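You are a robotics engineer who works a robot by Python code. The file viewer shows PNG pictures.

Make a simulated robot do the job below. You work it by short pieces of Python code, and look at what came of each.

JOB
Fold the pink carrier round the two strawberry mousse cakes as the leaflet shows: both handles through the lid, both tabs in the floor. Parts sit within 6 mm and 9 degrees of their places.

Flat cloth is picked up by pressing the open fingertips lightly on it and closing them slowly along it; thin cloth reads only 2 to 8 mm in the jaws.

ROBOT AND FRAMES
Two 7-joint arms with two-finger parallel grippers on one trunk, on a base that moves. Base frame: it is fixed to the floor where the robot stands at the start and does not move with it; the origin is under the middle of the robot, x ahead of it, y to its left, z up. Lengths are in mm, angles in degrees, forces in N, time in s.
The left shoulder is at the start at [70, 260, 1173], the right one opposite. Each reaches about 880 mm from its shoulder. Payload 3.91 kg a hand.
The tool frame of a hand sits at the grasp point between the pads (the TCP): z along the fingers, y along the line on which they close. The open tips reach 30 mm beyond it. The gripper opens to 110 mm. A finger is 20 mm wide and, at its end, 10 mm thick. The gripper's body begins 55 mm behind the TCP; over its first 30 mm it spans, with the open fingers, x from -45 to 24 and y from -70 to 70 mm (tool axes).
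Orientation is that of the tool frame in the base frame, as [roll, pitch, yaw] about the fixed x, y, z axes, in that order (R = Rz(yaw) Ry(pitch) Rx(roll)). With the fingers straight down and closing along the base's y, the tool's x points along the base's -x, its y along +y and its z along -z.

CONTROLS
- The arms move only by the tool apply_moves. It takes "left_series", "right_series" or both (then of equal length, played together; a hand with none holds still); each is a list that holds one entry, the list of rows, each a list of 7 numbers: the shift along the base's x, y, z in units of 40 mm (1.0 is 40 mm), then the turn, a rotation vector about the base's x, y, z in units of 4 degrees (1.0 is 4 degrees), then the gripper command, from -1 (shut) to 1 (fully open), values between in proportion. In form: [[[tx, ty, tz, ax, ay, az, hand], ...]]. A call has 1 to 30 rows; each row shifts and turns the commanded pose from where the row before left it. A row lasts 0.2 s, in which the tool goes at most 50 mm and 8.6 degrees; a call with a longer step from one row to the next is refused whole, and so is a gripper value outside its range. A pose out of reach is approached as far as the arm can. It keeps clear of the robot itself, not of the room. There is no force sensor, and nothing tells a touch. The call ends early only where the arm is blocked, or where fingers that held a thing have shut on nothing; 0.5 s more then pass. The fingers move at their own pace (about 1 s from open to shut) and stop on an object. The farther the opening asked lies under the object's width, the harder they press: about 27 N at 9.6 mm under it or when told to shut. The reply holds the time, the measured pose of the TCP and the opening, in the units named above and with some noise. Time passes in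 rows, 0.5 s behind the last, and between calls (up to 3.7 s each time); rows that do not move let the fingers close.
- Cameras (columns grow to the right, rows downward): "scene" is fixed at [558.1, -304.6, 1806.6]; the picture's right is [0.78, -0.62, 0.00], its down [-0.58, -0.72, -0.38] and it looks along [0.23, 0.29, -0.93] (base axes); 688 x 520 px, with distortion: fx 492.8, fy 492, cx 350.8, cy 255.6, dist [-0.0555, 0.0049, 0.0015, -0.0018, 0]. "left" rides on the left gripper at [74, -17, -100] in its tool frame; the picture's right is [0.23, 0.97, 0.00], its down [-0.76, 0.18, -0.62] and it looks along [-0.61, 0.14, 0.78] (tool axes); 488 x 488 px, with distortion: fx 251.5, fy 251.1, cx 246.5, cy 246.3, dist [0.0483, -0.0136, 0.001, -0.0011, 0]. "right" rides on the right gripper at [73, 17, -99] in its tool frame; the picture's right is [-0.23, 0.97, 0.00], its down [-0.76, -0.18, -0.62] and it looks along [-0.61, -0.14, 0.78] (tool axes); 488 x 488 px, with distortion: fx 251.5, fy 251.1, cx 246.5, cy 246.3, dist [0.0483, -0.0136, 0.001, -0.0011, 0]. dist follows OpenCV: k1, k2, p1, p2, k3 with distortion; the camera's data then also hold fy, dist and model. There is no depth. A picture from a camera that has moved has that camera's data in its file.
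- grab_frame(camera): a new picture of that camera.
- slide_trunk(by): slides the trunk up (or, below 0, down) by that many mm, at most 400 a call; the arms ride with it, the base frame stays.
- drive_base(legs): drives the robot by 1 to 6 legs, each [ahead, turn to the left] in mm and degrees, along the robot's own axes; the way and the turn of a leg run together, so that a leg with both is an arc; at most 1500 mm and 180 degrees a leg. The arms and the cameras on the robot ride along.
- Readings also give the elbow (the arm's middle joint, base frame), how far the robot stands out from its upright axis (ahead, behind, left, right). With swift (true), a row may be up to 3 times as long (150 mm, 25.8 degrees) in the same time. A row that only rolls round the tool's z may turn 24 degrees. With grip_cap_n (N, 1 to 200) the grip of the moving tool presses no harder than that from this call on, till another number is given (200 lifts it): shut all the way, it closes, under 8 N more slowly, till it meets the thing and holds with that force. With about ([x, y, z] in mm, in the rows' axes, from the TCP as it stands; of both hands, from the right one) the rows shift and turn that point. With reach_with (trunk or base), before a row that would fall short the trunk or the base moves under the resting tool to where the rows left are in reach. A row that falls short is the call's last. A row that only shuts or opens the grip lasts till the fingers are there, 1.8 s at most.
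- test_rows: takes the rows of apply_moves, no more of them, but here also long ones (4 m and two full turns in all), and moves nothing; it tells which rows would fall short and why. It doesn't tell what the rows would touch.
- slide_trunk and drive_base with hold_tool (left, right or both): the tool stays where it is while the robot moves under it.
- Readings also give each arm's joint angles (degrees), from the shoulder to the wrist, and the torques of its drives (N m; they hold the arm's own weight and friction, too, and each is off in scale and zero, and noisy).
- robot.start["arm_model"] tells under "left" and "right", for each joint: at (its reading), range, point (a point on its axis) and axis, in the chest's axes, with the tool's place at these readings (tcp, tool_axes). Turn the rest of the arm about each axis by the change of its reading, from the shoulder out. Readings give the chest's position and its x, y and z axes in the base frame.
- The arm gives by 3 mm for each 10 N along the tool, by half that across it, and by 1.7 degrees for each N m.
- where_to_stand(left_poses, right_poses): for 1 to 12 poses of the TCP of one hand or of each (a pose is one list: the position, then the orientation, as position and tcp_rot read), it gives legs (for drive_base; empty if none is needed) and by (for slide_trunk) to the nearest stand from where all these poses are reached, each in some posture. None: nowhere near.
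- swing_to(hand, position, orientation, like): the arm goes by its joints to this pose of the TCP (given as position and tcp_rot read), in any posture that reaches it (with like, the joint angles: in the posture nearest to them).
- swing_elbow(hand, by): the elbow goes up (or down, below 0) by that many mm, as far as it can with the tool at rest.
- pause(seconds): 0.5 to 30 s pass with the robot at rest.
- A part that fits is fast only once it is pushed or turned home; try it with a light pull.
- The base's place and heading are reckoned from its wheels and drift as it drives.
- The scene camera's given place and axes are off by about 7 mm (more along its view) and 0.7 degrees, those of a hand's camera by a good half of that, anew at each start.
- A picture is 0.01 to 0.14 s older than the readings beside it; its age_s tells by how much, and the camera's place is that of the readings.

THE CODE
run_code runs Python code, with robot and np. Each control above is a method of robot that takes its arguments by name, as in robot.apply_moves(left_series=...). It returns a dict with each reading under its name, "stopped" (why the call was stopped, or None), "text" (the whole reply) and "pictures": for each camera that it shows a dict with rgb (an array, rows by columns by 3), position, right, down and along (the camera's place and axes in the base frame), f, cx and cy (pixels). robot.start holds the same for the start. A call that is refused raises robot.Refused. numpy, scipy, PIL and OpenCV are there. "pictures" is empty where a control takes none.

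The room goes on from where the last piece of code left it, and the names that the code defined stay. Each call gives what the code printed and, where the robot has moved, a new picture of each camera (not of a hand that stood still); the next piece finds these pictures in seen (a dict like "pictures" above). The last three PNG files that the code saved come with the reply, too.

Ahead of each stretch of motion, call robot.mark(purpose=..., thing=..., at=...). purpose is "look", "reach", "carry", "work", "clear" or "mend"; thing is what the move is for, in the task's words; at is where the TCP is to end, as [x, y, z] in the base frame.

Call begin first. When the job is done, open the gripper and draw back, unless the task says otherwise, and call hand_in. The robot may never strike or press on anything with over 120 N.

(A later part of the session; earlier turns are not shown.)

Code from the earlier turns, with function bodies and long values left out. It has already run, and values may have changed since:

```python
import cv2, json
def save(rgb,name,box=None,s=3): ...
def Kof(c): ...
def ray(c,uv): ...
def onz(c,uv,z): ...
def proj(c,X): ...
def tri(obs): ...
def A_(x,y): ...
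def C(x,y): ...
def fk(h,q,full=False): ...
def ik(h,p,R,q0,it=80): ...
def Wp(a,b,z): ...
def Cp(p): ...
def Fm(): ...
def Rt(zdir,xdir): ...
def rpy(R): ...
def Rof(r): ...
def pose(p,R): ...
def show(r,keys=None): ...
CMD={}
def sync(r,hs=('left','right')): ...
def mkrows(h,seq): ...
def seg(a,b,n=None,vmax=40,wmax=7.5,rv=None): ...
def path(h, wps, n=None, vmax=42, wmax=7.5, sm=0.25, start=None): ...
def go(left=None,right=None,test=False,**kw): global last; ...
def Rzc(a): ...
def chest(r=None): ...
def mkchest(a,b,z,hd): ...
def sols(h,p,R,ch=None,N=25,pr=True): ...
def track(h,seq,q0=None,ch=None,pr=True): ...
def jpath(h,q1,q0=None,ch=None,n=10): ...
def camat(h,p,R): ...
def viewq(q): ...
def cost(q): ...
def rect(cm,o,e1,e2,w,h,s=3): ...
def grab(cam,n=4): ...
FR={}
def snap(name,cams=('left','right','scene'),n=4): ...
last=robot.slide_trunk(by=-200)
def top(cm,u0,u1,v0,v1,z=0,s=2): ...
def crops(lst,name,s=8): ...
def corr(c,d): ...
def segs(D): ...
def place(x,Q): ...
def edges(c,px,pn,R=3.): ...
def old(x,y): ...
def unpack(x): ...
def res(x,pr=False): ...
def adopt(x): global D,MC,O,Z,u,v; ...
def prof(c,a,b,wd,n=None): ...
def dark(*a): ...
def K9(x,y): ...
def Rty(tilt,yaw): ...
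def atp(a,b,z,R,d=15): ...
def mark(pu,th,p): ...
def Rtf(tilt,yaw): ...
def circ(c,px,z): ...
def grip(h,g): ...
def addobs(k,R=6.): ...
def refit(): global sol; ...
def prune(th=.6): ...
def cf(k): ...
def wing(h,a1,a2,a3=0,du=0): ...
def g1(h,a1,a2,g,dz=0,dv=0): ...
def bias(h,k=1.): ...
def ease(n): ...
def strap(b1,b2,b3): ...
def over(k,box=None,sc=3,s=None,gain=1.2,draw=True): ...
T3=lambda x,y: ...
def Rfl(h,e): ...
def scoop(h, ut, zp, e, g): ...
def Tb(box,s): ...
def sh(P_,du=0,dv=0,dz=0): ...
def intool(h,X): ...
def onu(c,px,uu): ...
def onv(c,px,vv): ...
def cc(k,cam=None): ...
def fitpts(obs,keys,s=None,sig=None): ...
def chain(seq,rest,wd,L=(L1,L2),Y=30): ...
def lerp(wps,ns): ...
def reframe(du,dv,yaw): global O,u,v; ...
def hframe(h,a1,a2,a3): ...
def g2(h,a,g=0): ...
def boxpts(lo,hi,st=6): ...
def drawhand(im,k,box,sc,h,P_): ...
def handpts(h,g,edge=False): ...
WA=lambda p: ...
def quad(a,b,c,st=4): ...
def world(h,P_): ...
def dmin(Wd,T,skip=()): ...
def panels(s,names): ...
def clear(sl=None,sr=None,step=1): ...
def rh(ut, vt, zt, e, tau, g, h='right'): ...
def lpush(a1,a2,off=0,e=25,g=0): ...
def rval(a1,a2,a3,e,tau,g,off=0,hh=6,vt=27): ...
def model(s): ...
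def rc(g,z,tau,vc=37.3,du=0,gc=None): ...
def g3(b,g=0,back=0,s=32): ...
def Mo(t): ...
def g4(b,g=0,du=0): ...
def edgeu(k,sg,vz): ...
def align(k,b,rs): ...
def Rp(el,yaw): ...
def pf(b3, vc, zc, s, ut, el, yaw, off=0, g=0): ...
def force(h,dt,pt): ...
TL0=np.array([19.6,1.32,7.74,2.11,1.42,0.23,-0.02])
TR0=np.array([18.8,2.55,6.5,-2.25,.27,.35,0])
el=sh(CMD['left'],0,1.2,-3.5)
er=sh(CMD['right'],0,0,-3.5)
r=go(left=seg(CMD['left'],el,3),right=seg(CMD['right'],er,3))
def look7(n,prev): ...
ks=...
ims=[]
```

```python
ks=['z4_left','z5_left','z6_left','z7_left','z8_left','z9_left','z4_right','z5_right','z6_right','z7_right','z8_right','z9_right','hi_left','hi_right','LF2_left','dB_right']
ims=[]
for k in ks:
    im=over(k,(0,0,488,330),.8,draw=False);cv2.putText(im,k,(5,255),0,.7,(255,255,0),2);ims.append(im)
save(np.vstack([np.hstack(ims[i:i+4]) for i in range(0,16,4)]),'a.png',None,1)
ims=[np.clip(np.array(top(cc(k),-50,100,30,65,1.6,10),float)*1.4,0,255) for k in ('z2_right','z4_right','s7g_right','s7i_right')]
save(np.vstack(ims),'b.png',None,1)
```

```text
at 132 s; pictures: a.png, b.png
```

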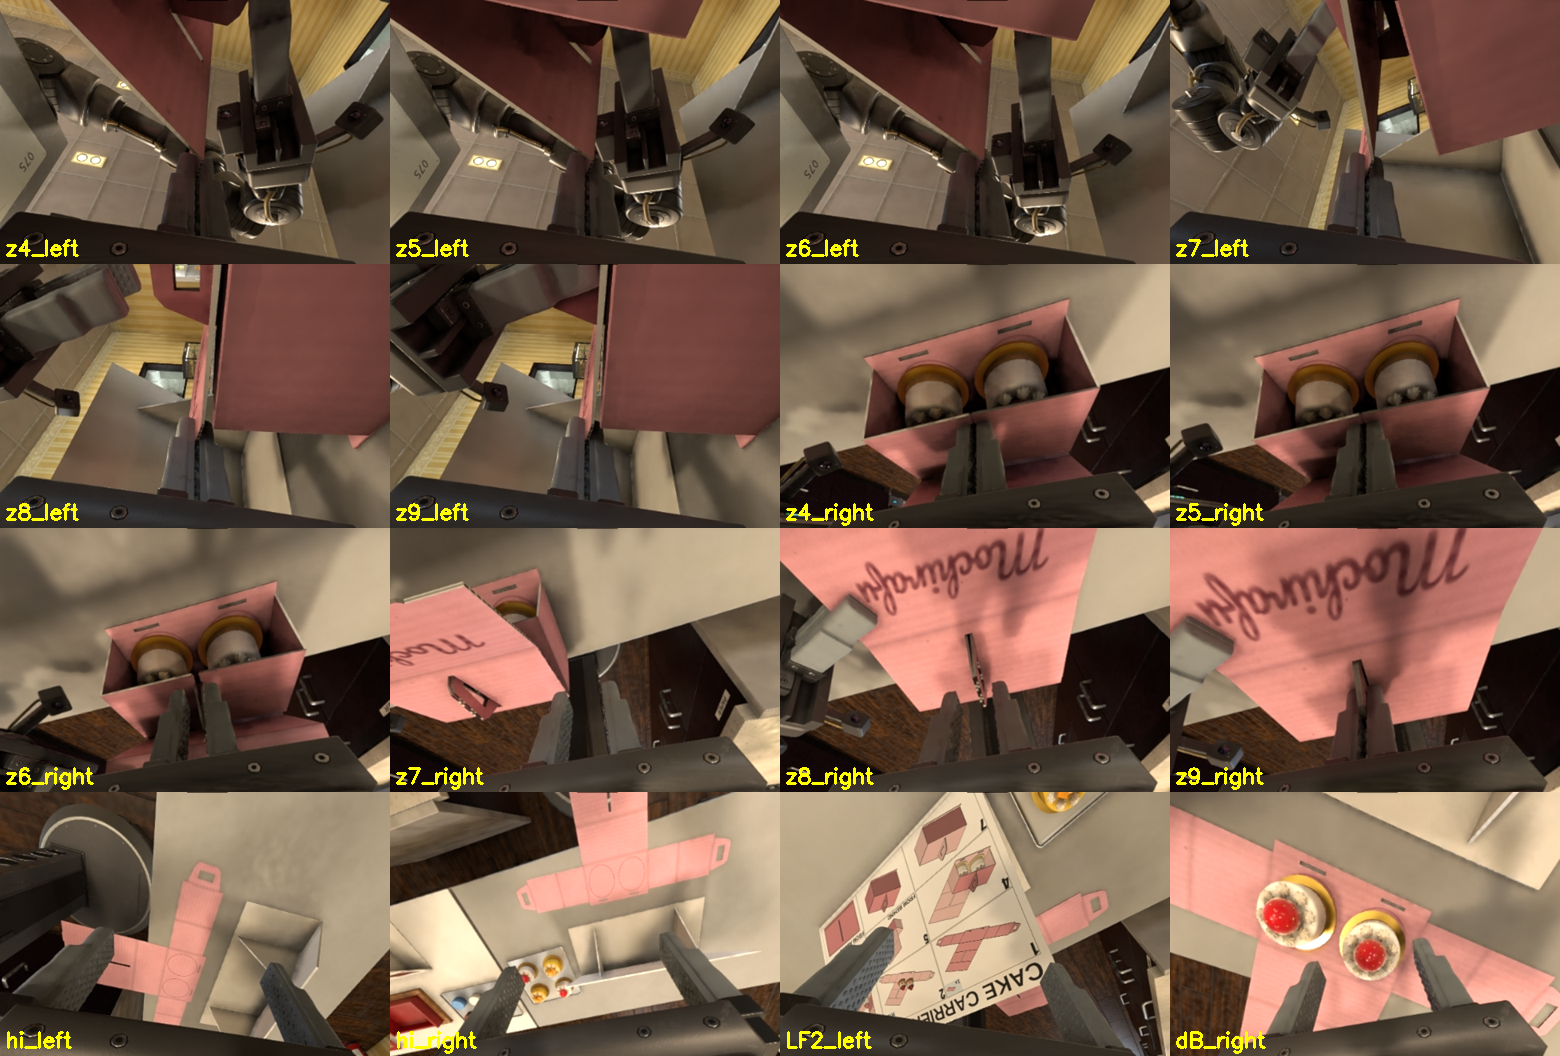

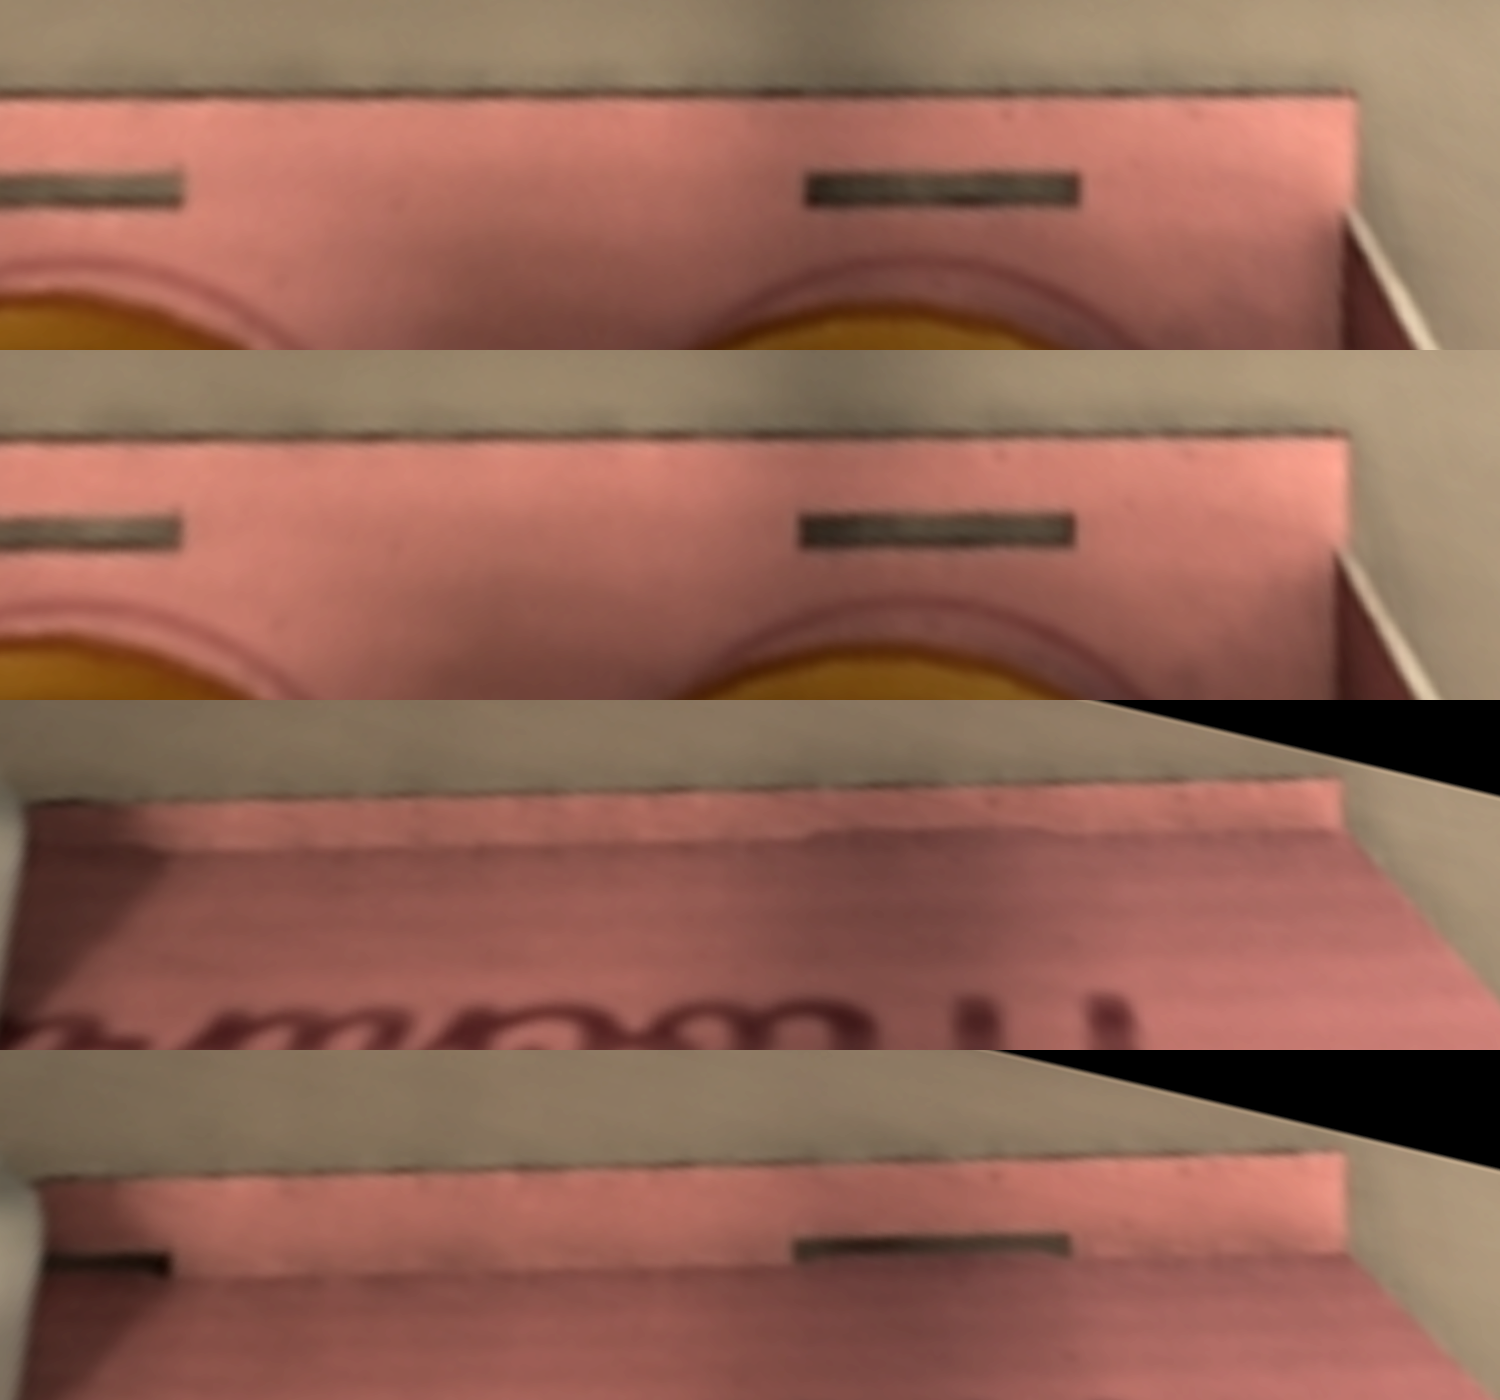

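```python
save(over('z7_right',(0,40,160,130),8,draw=False,gain=1.3),'a.png',None,1)
save(over('s7c_right',(100,0,220,50),10,draw=False,gain=1.6),'b.png',None,1)
save(over('lo_right',(210,0,380,185),6,draw=False,gain=1.0),'c.png',None,1)
```

```text
at 132 s; pictures: a.png, b.png, c.png
```

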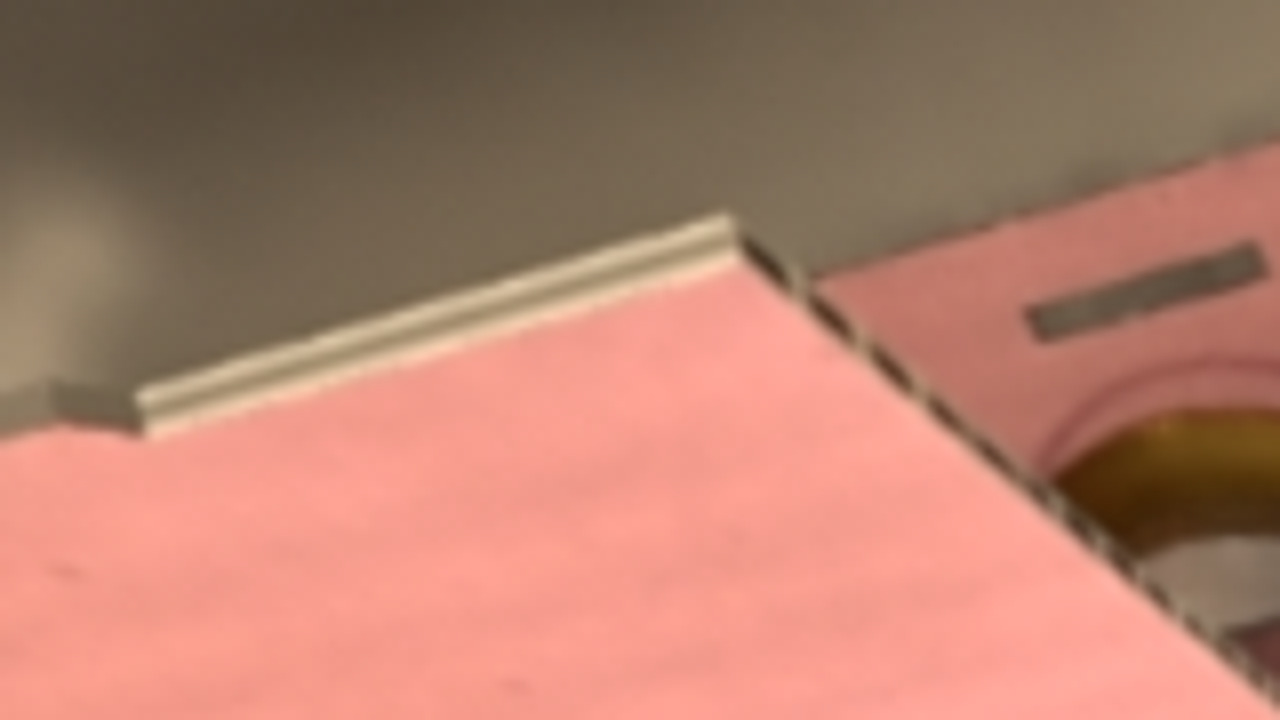

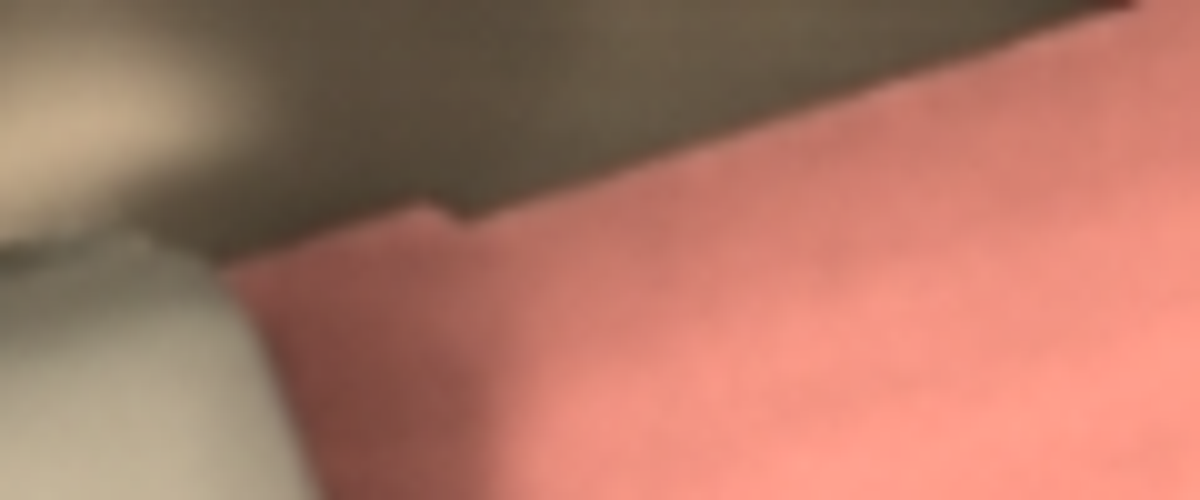

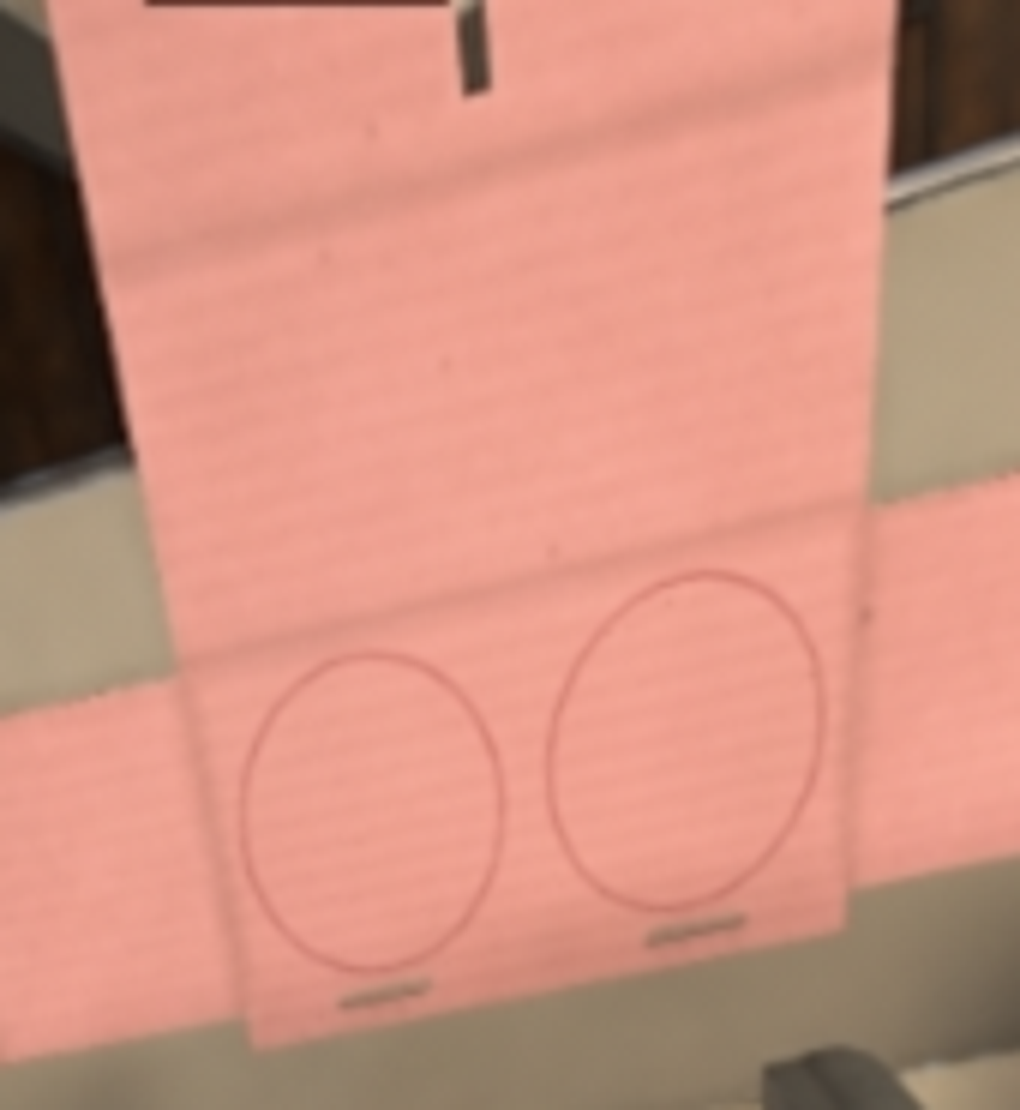

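```python
el=sh(CMD['left'],0,3.5,-2.5);er=sh(CMD['right'],0,0,2.5)
mark('work','seat the tabs and ease off to check that they hold',el[0])
r=go(left=seg(CMD['left'],el,3),right=seg(CMD['right'],er,3));show(r)
look7('s7j','s7i')
```

```text
left err [-0.9 -1.4  2.2] [ 0.1  0.2 -0.1]
right err [-1.8 -1.3  1.2] [-0.3 -0.1  0.3]
stopped None; time_s 132.8; robot x, y, heading [422.5, -334.1, 54.9]; chest position [420.1, -332.9, 1172.3]; trunk travel left (down, up) [-682.0, 258.0]; 
left C [-63.8  61.4  46.7] z [0.827, -0.177, -0.533] x [-0.15, -0.984, 0.094] gap 0.0 
   q [75.0, 37.0, -99.8, 105.6, -28.3, 18.9, 151.7] tq [18.7, 1.54, 8.35, 2.56, 1.38, 0.83, -0.15] elb [-476.6  -14.8  264.7]
right C [ -1.3  10.5 116.2] z [0.003, -0.314, -0.949] x [-0.005, 0.949, -0.314] gap 3.5 
   q [110.3, 0.5, -114.9, 104.8, -56.4, 31.4, 15.8] tq [18.85, 3.43, 5.46, -3.6, -0.23, -0.49, 0.07] elb [217.9  48.3 473.4]
left force by hand [-1.4 -1.7  2.2] res [ 1.2 -0.1 -0.4  0.4  0.  -0.1  0.1]
right force by hand [ 0.1  3.3 -2.3] res [ 0.2 -0.2  0.   0.2  0.  -0.   0.1]
at 133 s; pictures: scene, a.png, b.png, c.png
```

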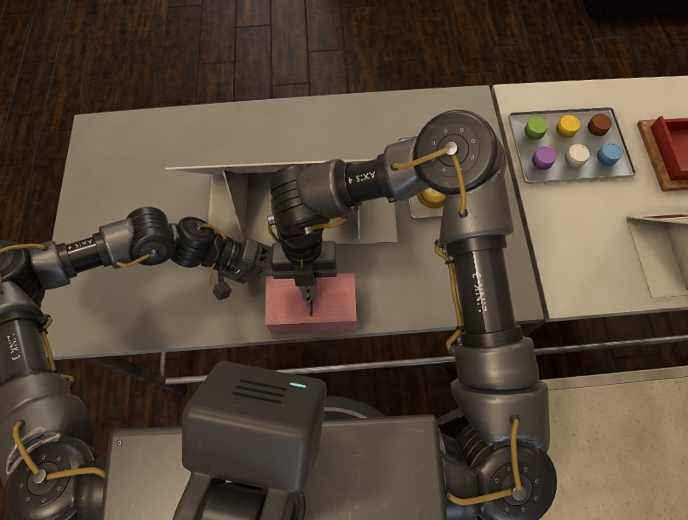

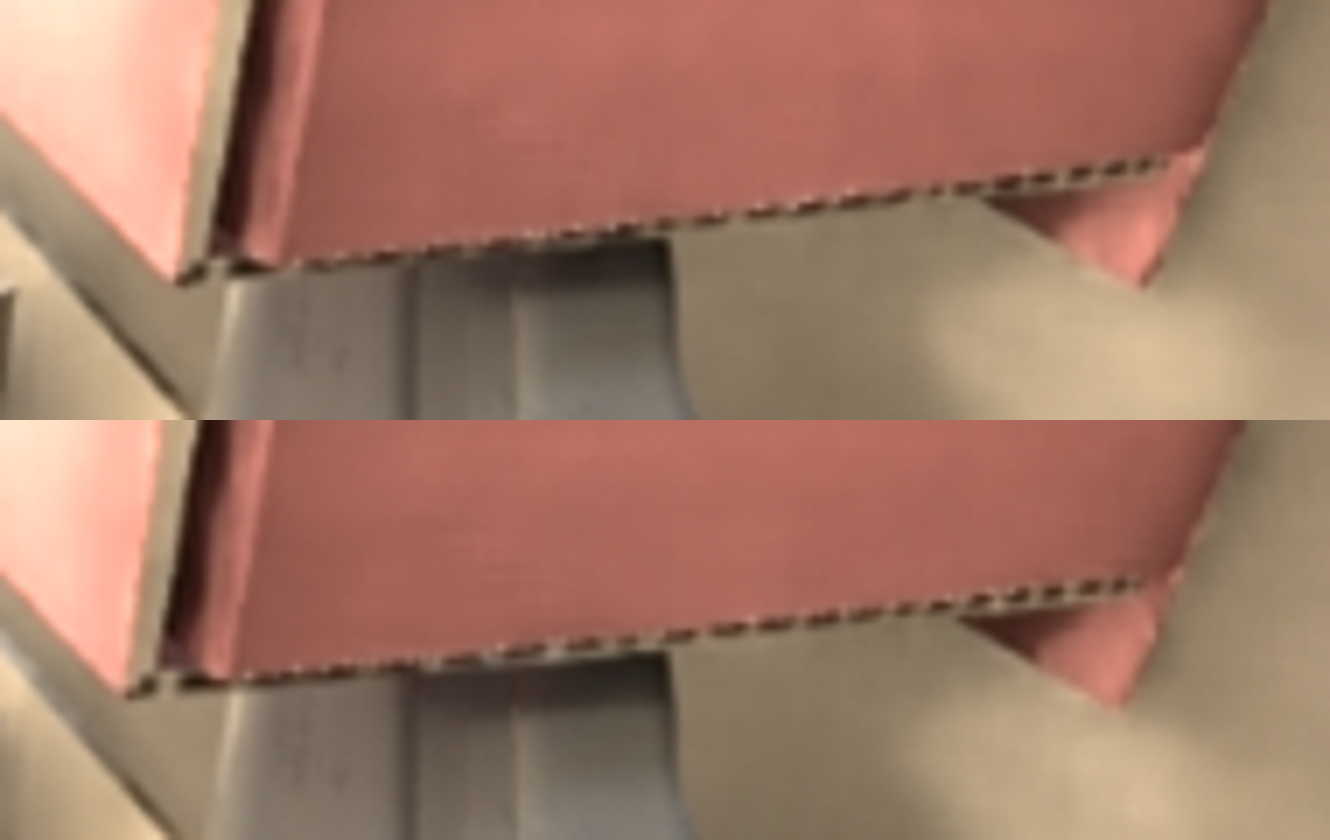

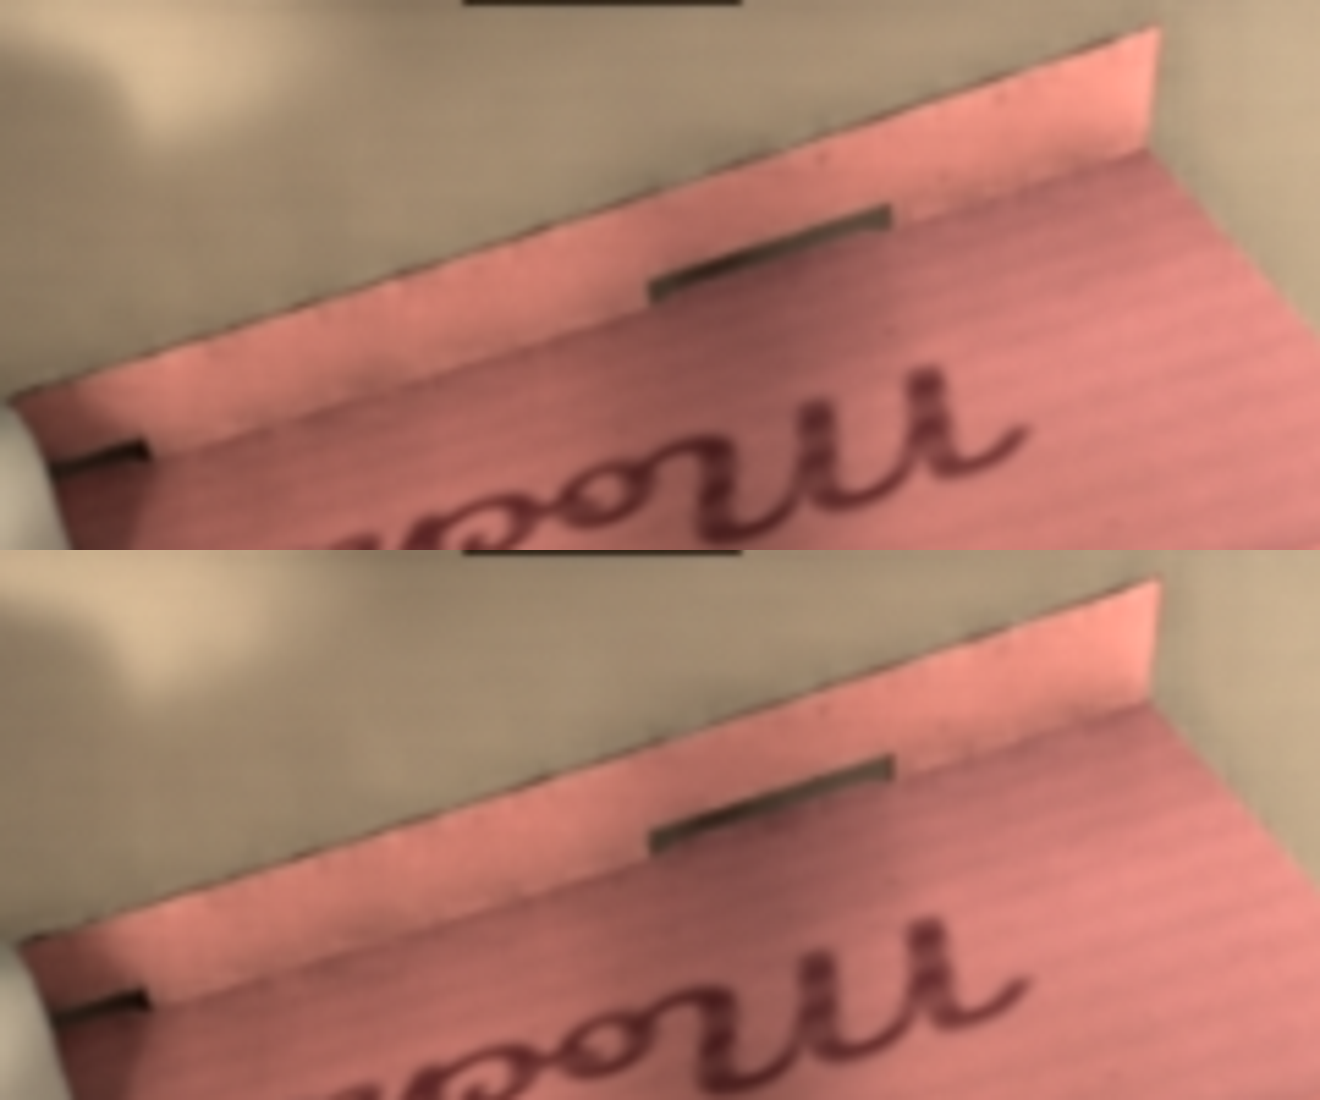

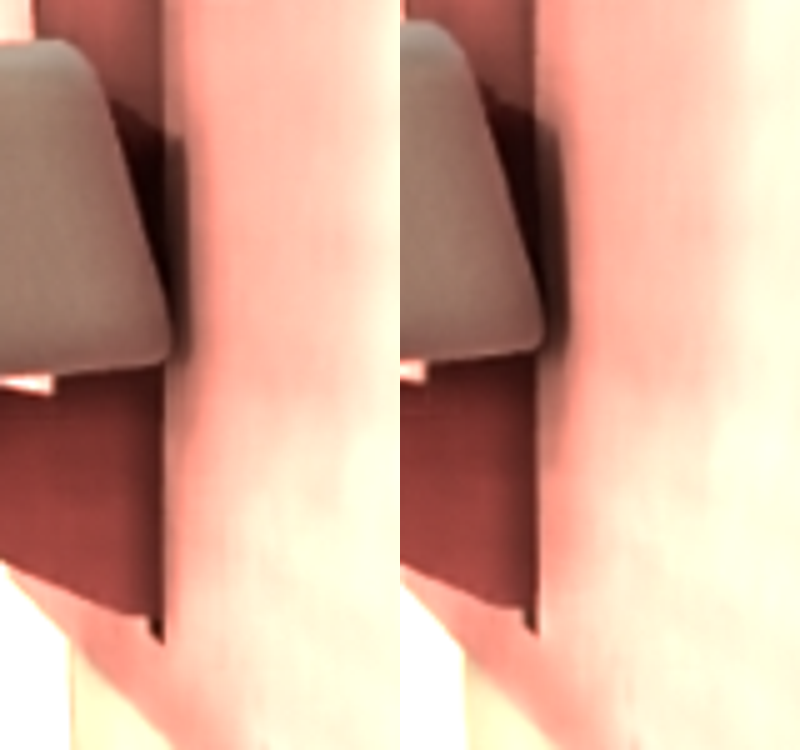

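```python
el=sh(CMD['left'],0,9,0)
mark('clear','front wall of the pink carrier',el[0])
r=go(left=[sh(CMD['left'],0,d,0) for d in (2,4.5,9)]);show(r)
look7('s7k','s7j')
```

```text
left err [ 0.2 -0.3  1.5] [ 0.  -0.1 -0.1]
stopped None; time_s 133.8; robot x, y, heading [422.5, -334.1, 54.9]; chest position [421.4, -333.0, 1172.9]; trunk travel left (down, up) [-682.0, 258.0]; 
left C [-62.7  71.4  46. ] z [0.83, -0.177, -0.529] x [-0.15, -0.984, 0.094] gap 0.0 
   q [76.4, 36.2, -101.4, 103.7, -27.2, 20.6, 151.9] tq [19.65, 1.03, 8.28, 1.49, 1.65, 0.4, -0.03] elb [-471.4  -12.3  270.4]
right C [ -0.1  12.2 115.7] z [0.002, -0.309, -0.951] x [-0.005, 0.951, -0.309] gap 3.5 
   q [110.4, 0.7, -114.8, 104.8, -56.5, 31.3, 15.9] tq [18.24, 2.32, 5.24, -2.28, -0.24, 0.15, 0.01] elb [219.2  52.  472.9]
left force by hand [-0.1  0.3  1.1] res [ 0.4  0.3 -0.1  0.6 -0.  -0.1  0. ]
right force by hand [ 0.7  0.9 -2.8] res [-0.2  0.3  0.1  0.   0.   0.   0.1]
at 134 s; pictures: scene, left, a.png, b.png, c.png
```

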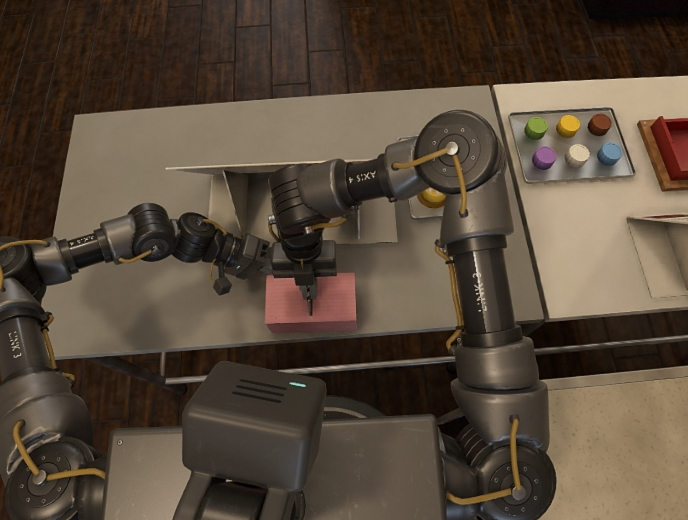

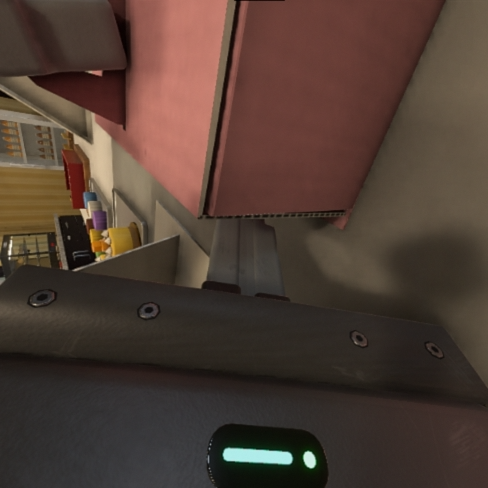

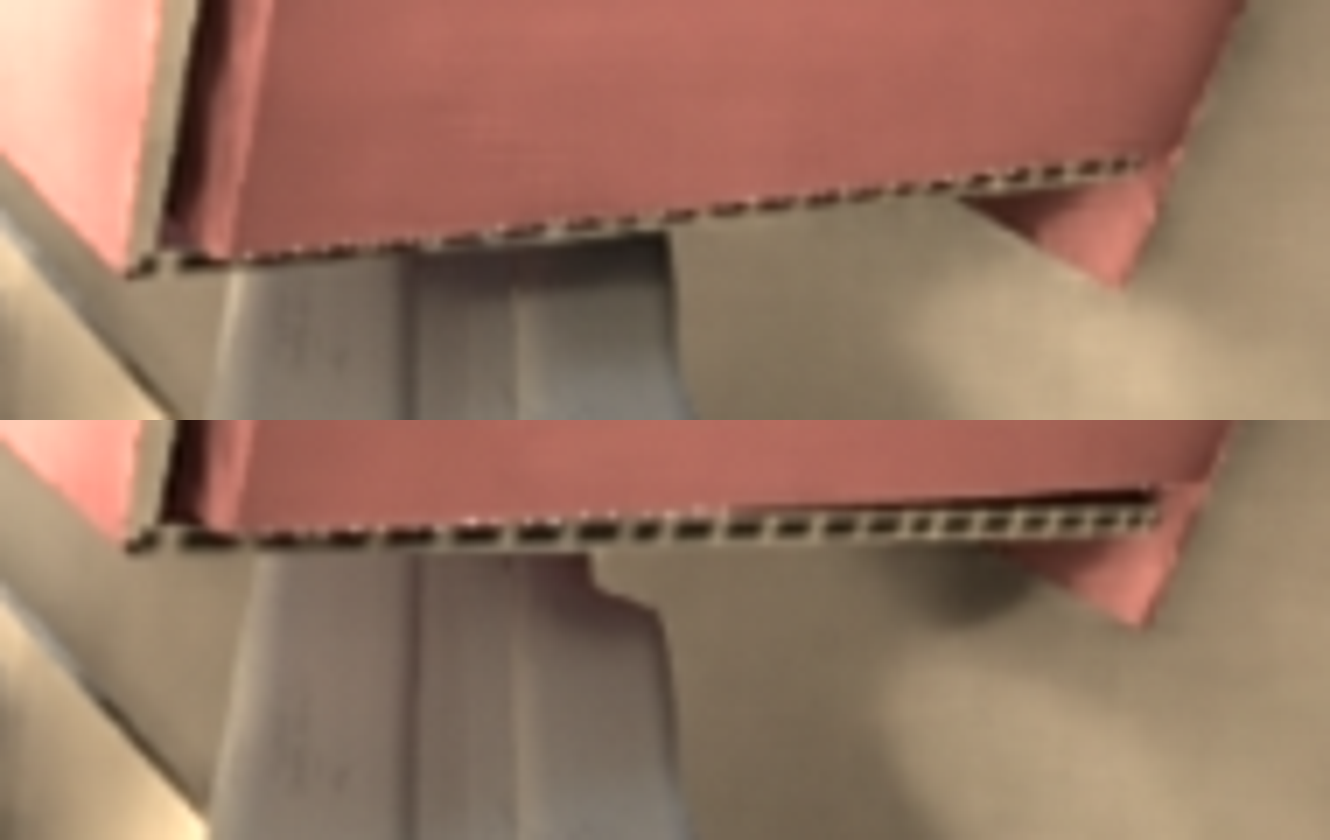

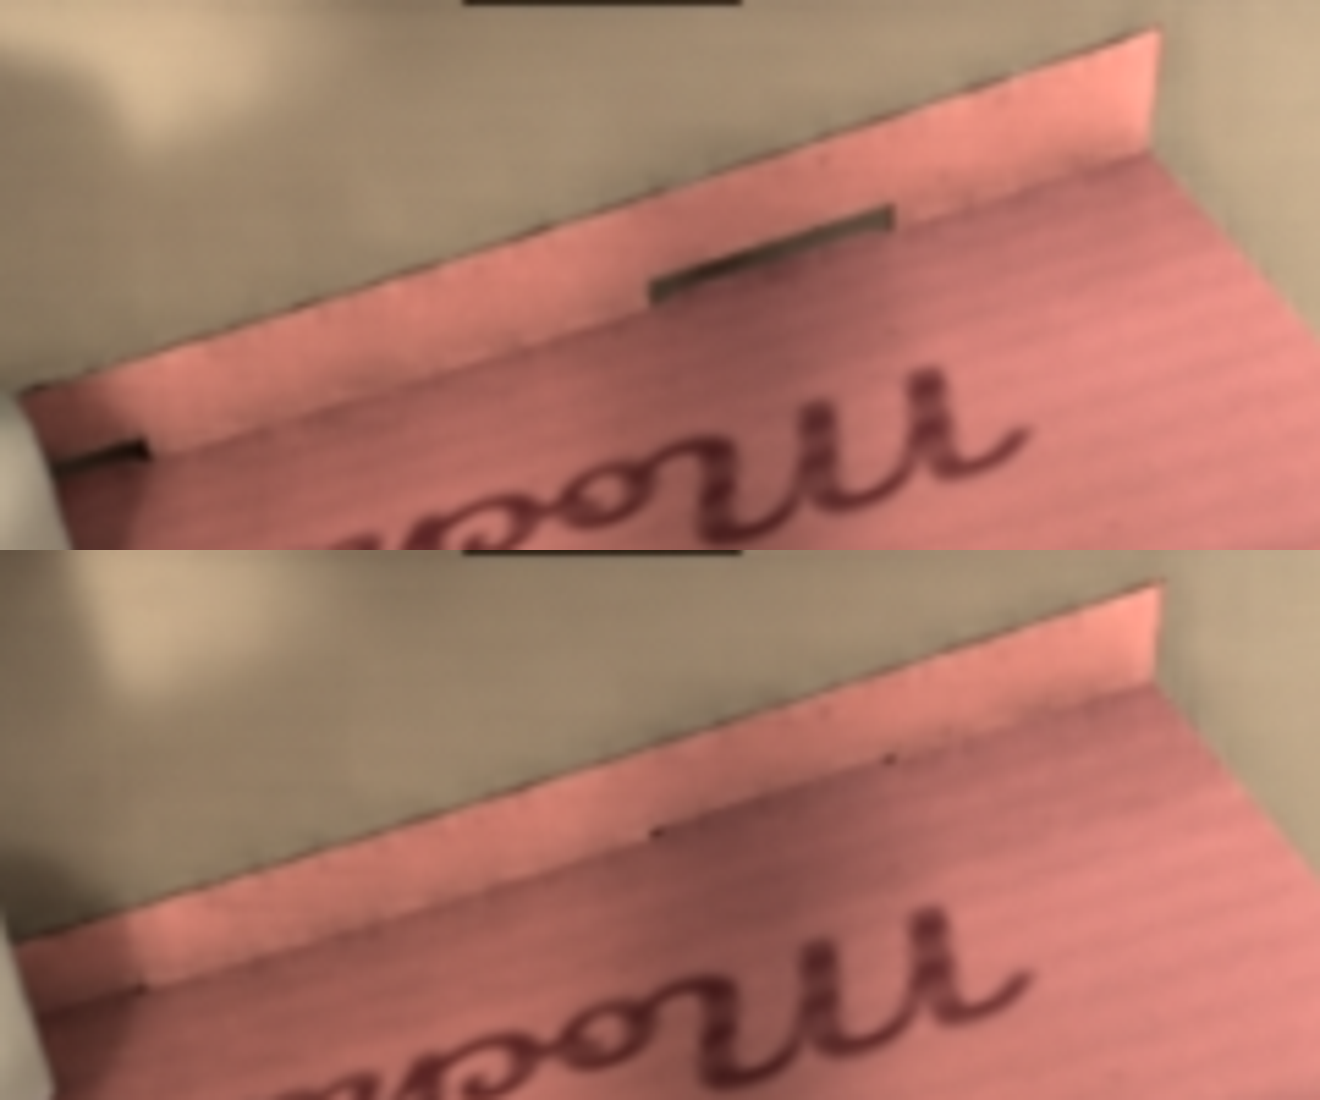

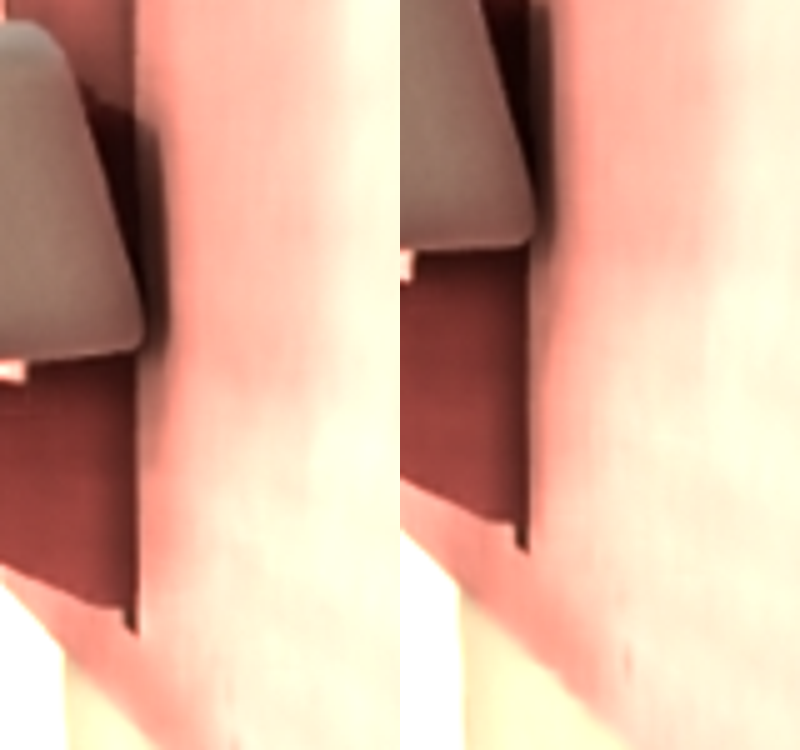

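```python
mark('clear','handles of the pink carrier',sh(CMD['right'],0,0,70)[0])
r=go(right=grip('right',20.));show(r)
look7('s7l','s7k')
save(over('s7l_right',(0,0,488,300),2.5,draw=False,gain=1.3),'c.png',None,1)
```

```text
right err [-0.7 -0.2 -0.9] [-0.  -0.   0.3]
stopped None; time_s 134.4; robot x, y, heading [422.5, -334.1, 54.9]; chest position [421.7, -333.0, 1172.9]; trunk travel left (down, up) [-682.0, 258.0]; 
left C [-62.5  71.8  45.8] z [0.829, -0.177, -0.531] x [-0.15, -0.984, 0.094] gap 0.0 
   q [76.4, 36.2, -101.4, 103.7, -27.2, 20.5, 151.9] tq [20.02, 1.8, 8.06, 1.41, 1.7, 0.37, -0.04] elb [-471.4  -12.3  270.4]
right C [ -0.2  11.5 114.1] z [0.002, -0.309, -0.951] x [-0.005, 0.951, -0.309] gap 19.5 
   q [110.4, 0.8, -114.9, 104.9, -56.5, 31.1, 15.9] tq [18.12, 2.52, 6.26, -1.98, 0.22, 0.35, 0.02] elb [220.2  49.9 469.9]
left force by hand [-1.   0.6  1.5] res [ 0.4  0.   0.3  0.5 -0.1 -0.1  0. ]
right force by hand [-0.  -0.1 -1.4] res [ 0.1 -0.2 -0.1 -0.1  0.   0.  -0. ]
at 134 s; pictures: scene, right, a.png, b.png, c.png
```

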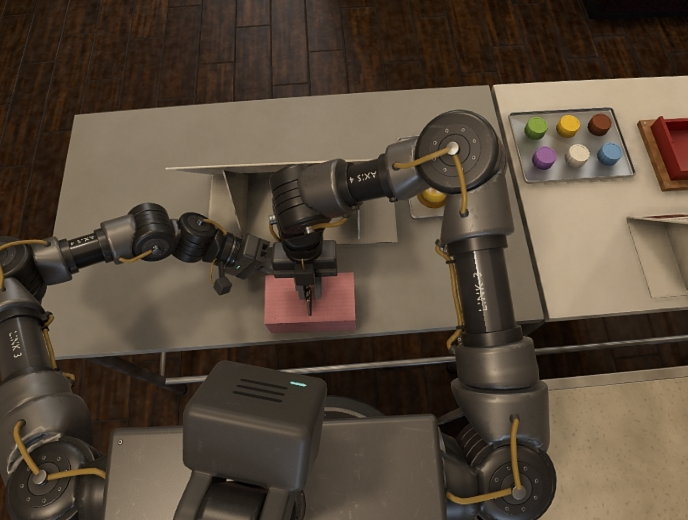

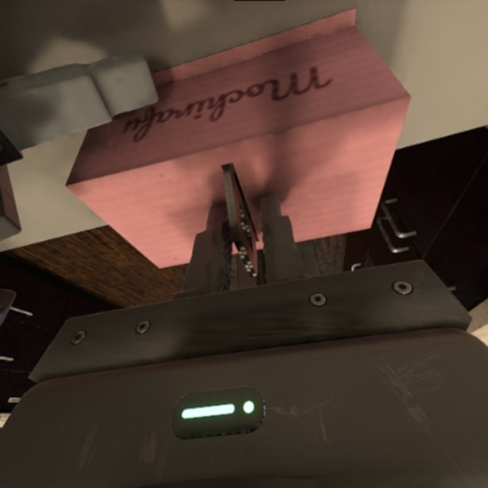

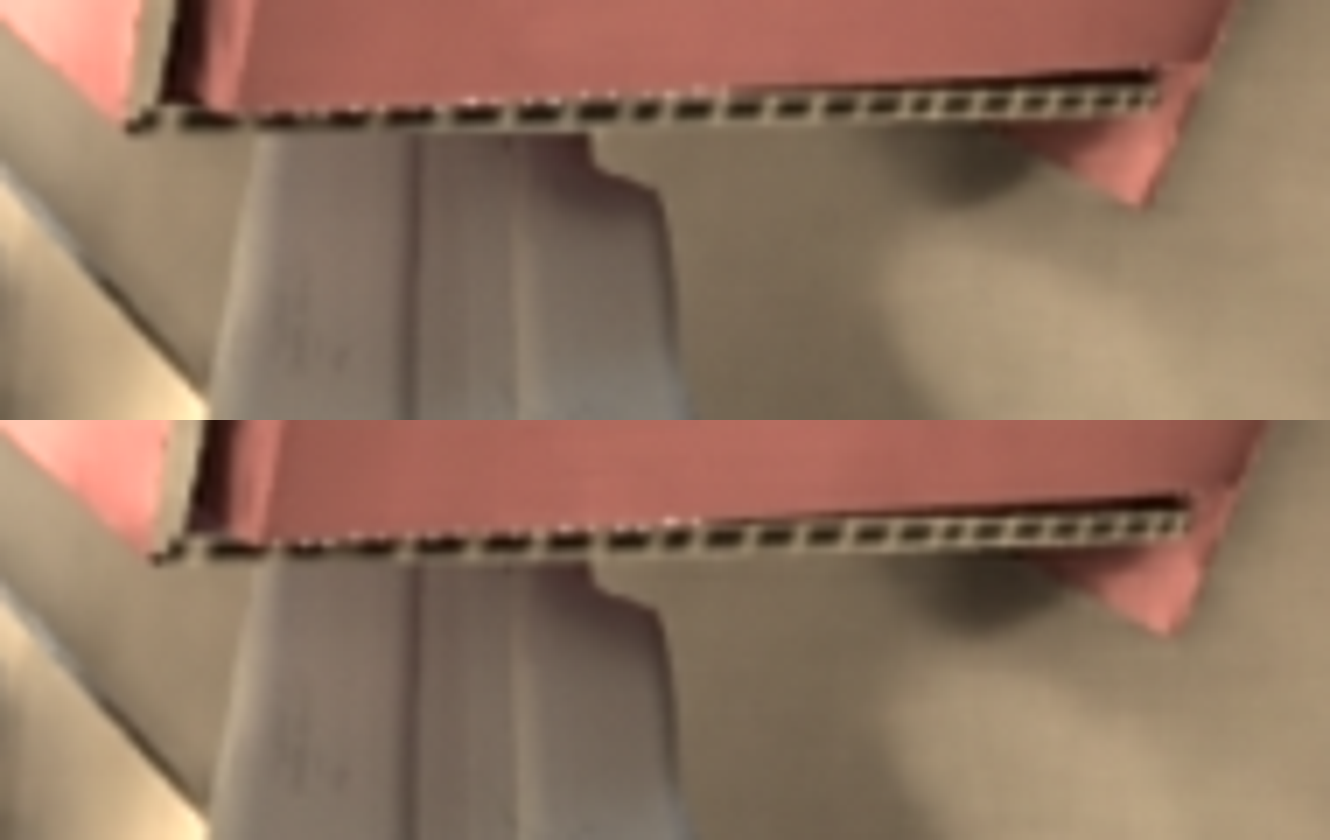

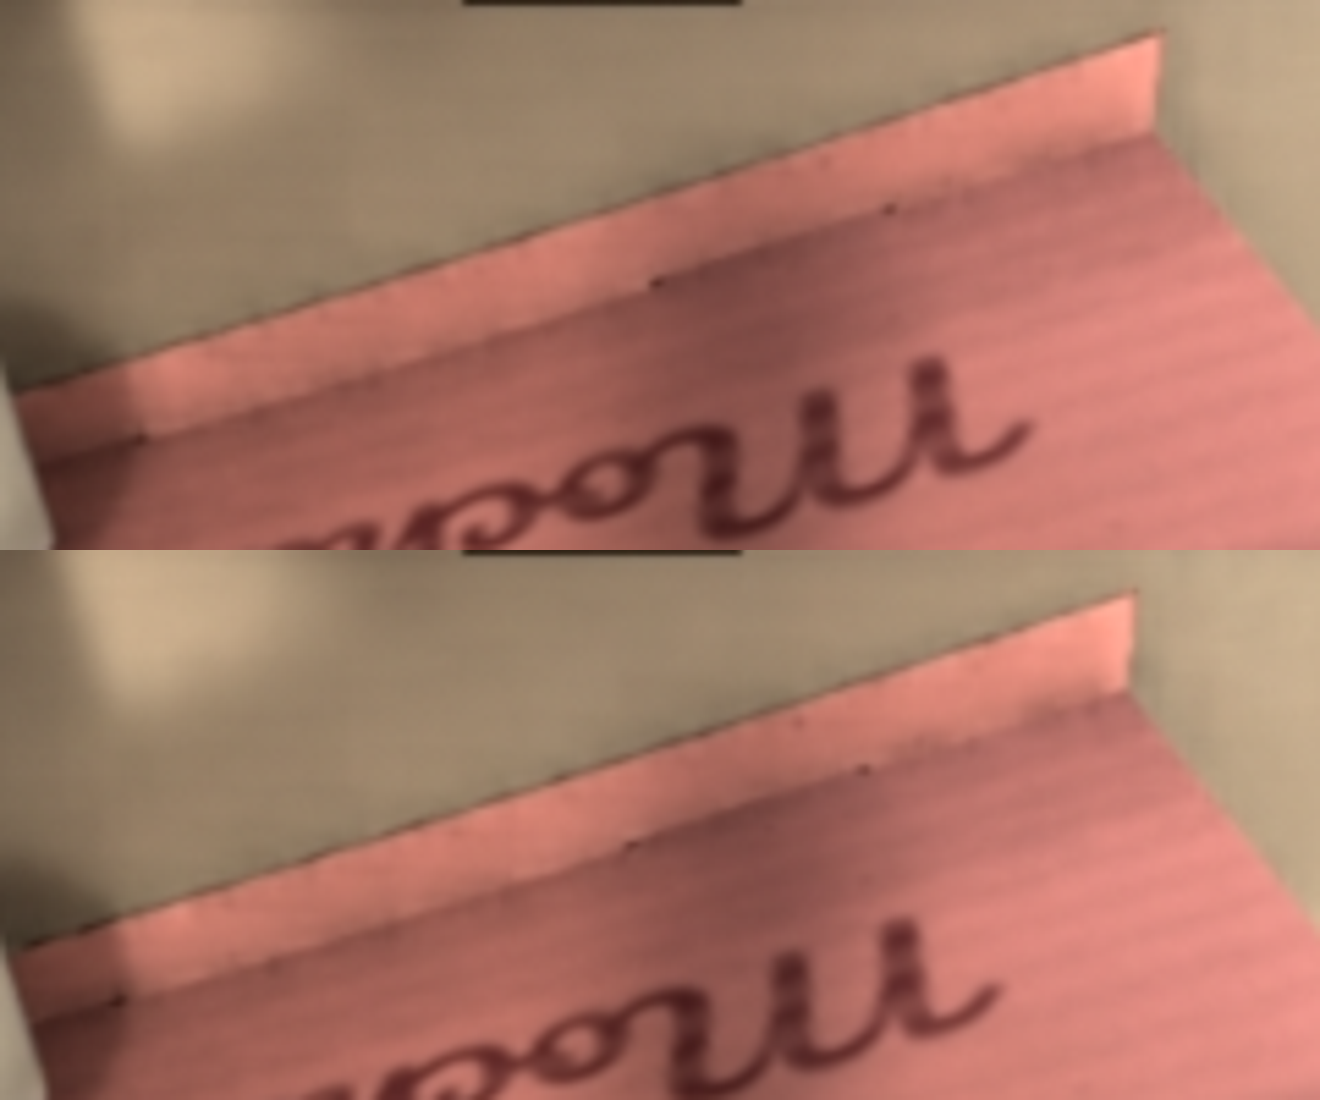

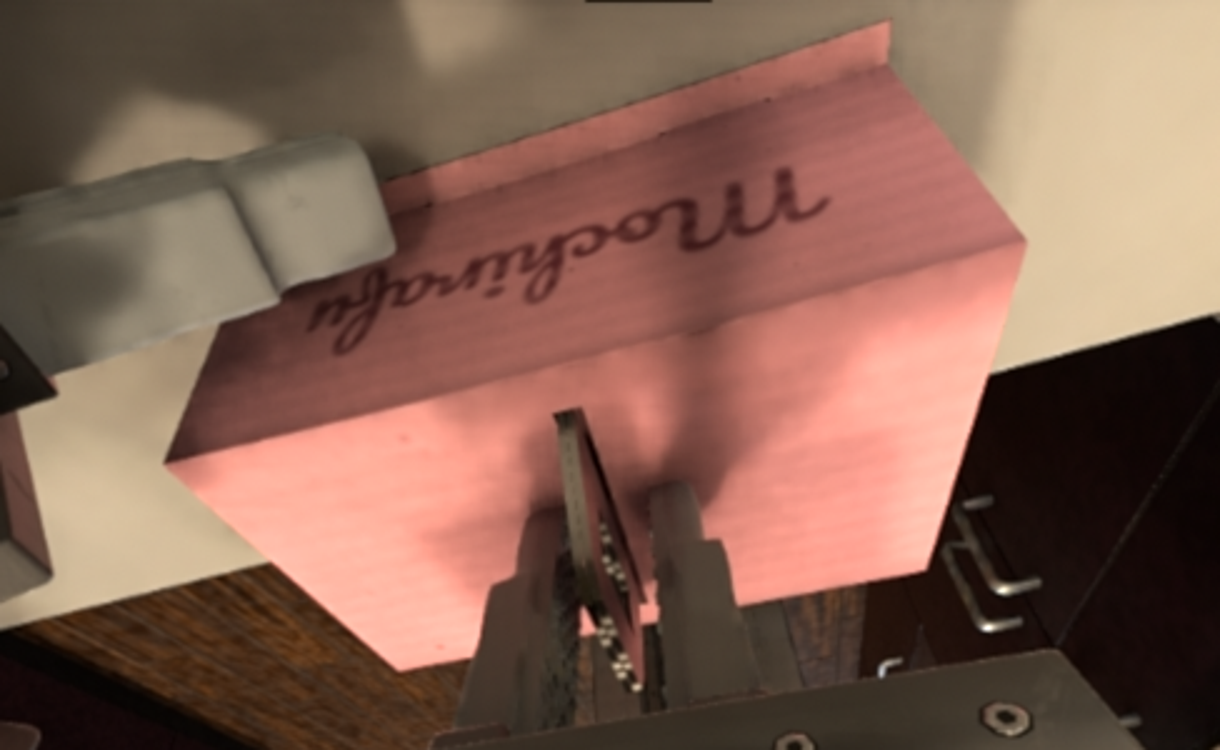

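```python
a=sh(CMD['right'],0,2,25);b=sh(CMD['right'],10,6,95);b[2]=90.
sr=path('right',[a,b],vmax=25,sm=.15)
for s in sr[:2]: s[2]=20.
for s in sr:print(Cp(s[0]),round(s[2]))
clear(None,sr);track('right',sr[-1:])
t=go(right=sr,test=True)
if 'every row' in t['text']:
    mark('clear','handles of the pink carrier',b[0])
    r=go(right=sr);show(r)
    snap('s7m',n=10)
    save(np.vstack([over(k+'_left',(180,185,370,245),7,draw=False,gain=1.9) for k in ('s7l','s7m')]),'a.png',None,1)
    save(over('s7m_right',(70,0,370,220),4,draw=False,gain=1.4),'b.png',None,1)
    save(over('s7m_left',(0,0,488,300),2.5,draw=False,gain=1.3),'c.png',None,1)
```

```text
[  0.5  12.7 126.6] 20
[  2.   14.3 150.2] 20
[  5.4  15.7 174.1] 54
[  8.8  17.1 198. ] 78
[ 10.5  17.8 210. ] 90
L-stand (42, 'side', 0) R-stand (37, 'cam', 3) L-R (53, 'house', 0)
[ 11.  18. 210.] [ 121.    4. -110.  105.  -60.   42.   15.] e 0 elb [245.  23. 537.] j5 [ 24.  46. 461.]
5 rows: every row is in reach
right err [-0.4  1.6  1.8] [-0.3  0.1  0.2]
stopped None; time_s 135.9; robot x, y, heading [422.5, -334.1, 54.9]; chest position [421.3, -331.2, 1173.8]; trunk travel left (down, up) [-682.0, 258.0]; 
left C [-62.6  71.8  45.6] z [0.829, -0.177, -0.531] x [-0.15, -0.984, 0.094] gap 0.0 
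   q [76.3, 36.2, -101.4, 103.6, -27.2, 20.5, 151.8] tq [19.68, 1.72, 8.65, 2.02, 1.65, 0.34, -0.09] elb [-471.4  -12.3  270.4]
right C [ 10.1  19.3 211.8] z [-0.001, -0.314, -0.949] x [-0.004, 0.949, -0.314] gap 89.7 
   q [121.1, 4.0, -111.0, 105.0, -58.7, 43.0, 15.0] tq [17.96, 2.49, 6.26, -3.54, 0.16, 0.48, -0.01] elb [242.2  19.6 537.6]
at 136 s; pictures: scene, right, a.png, b.png, c.png
```

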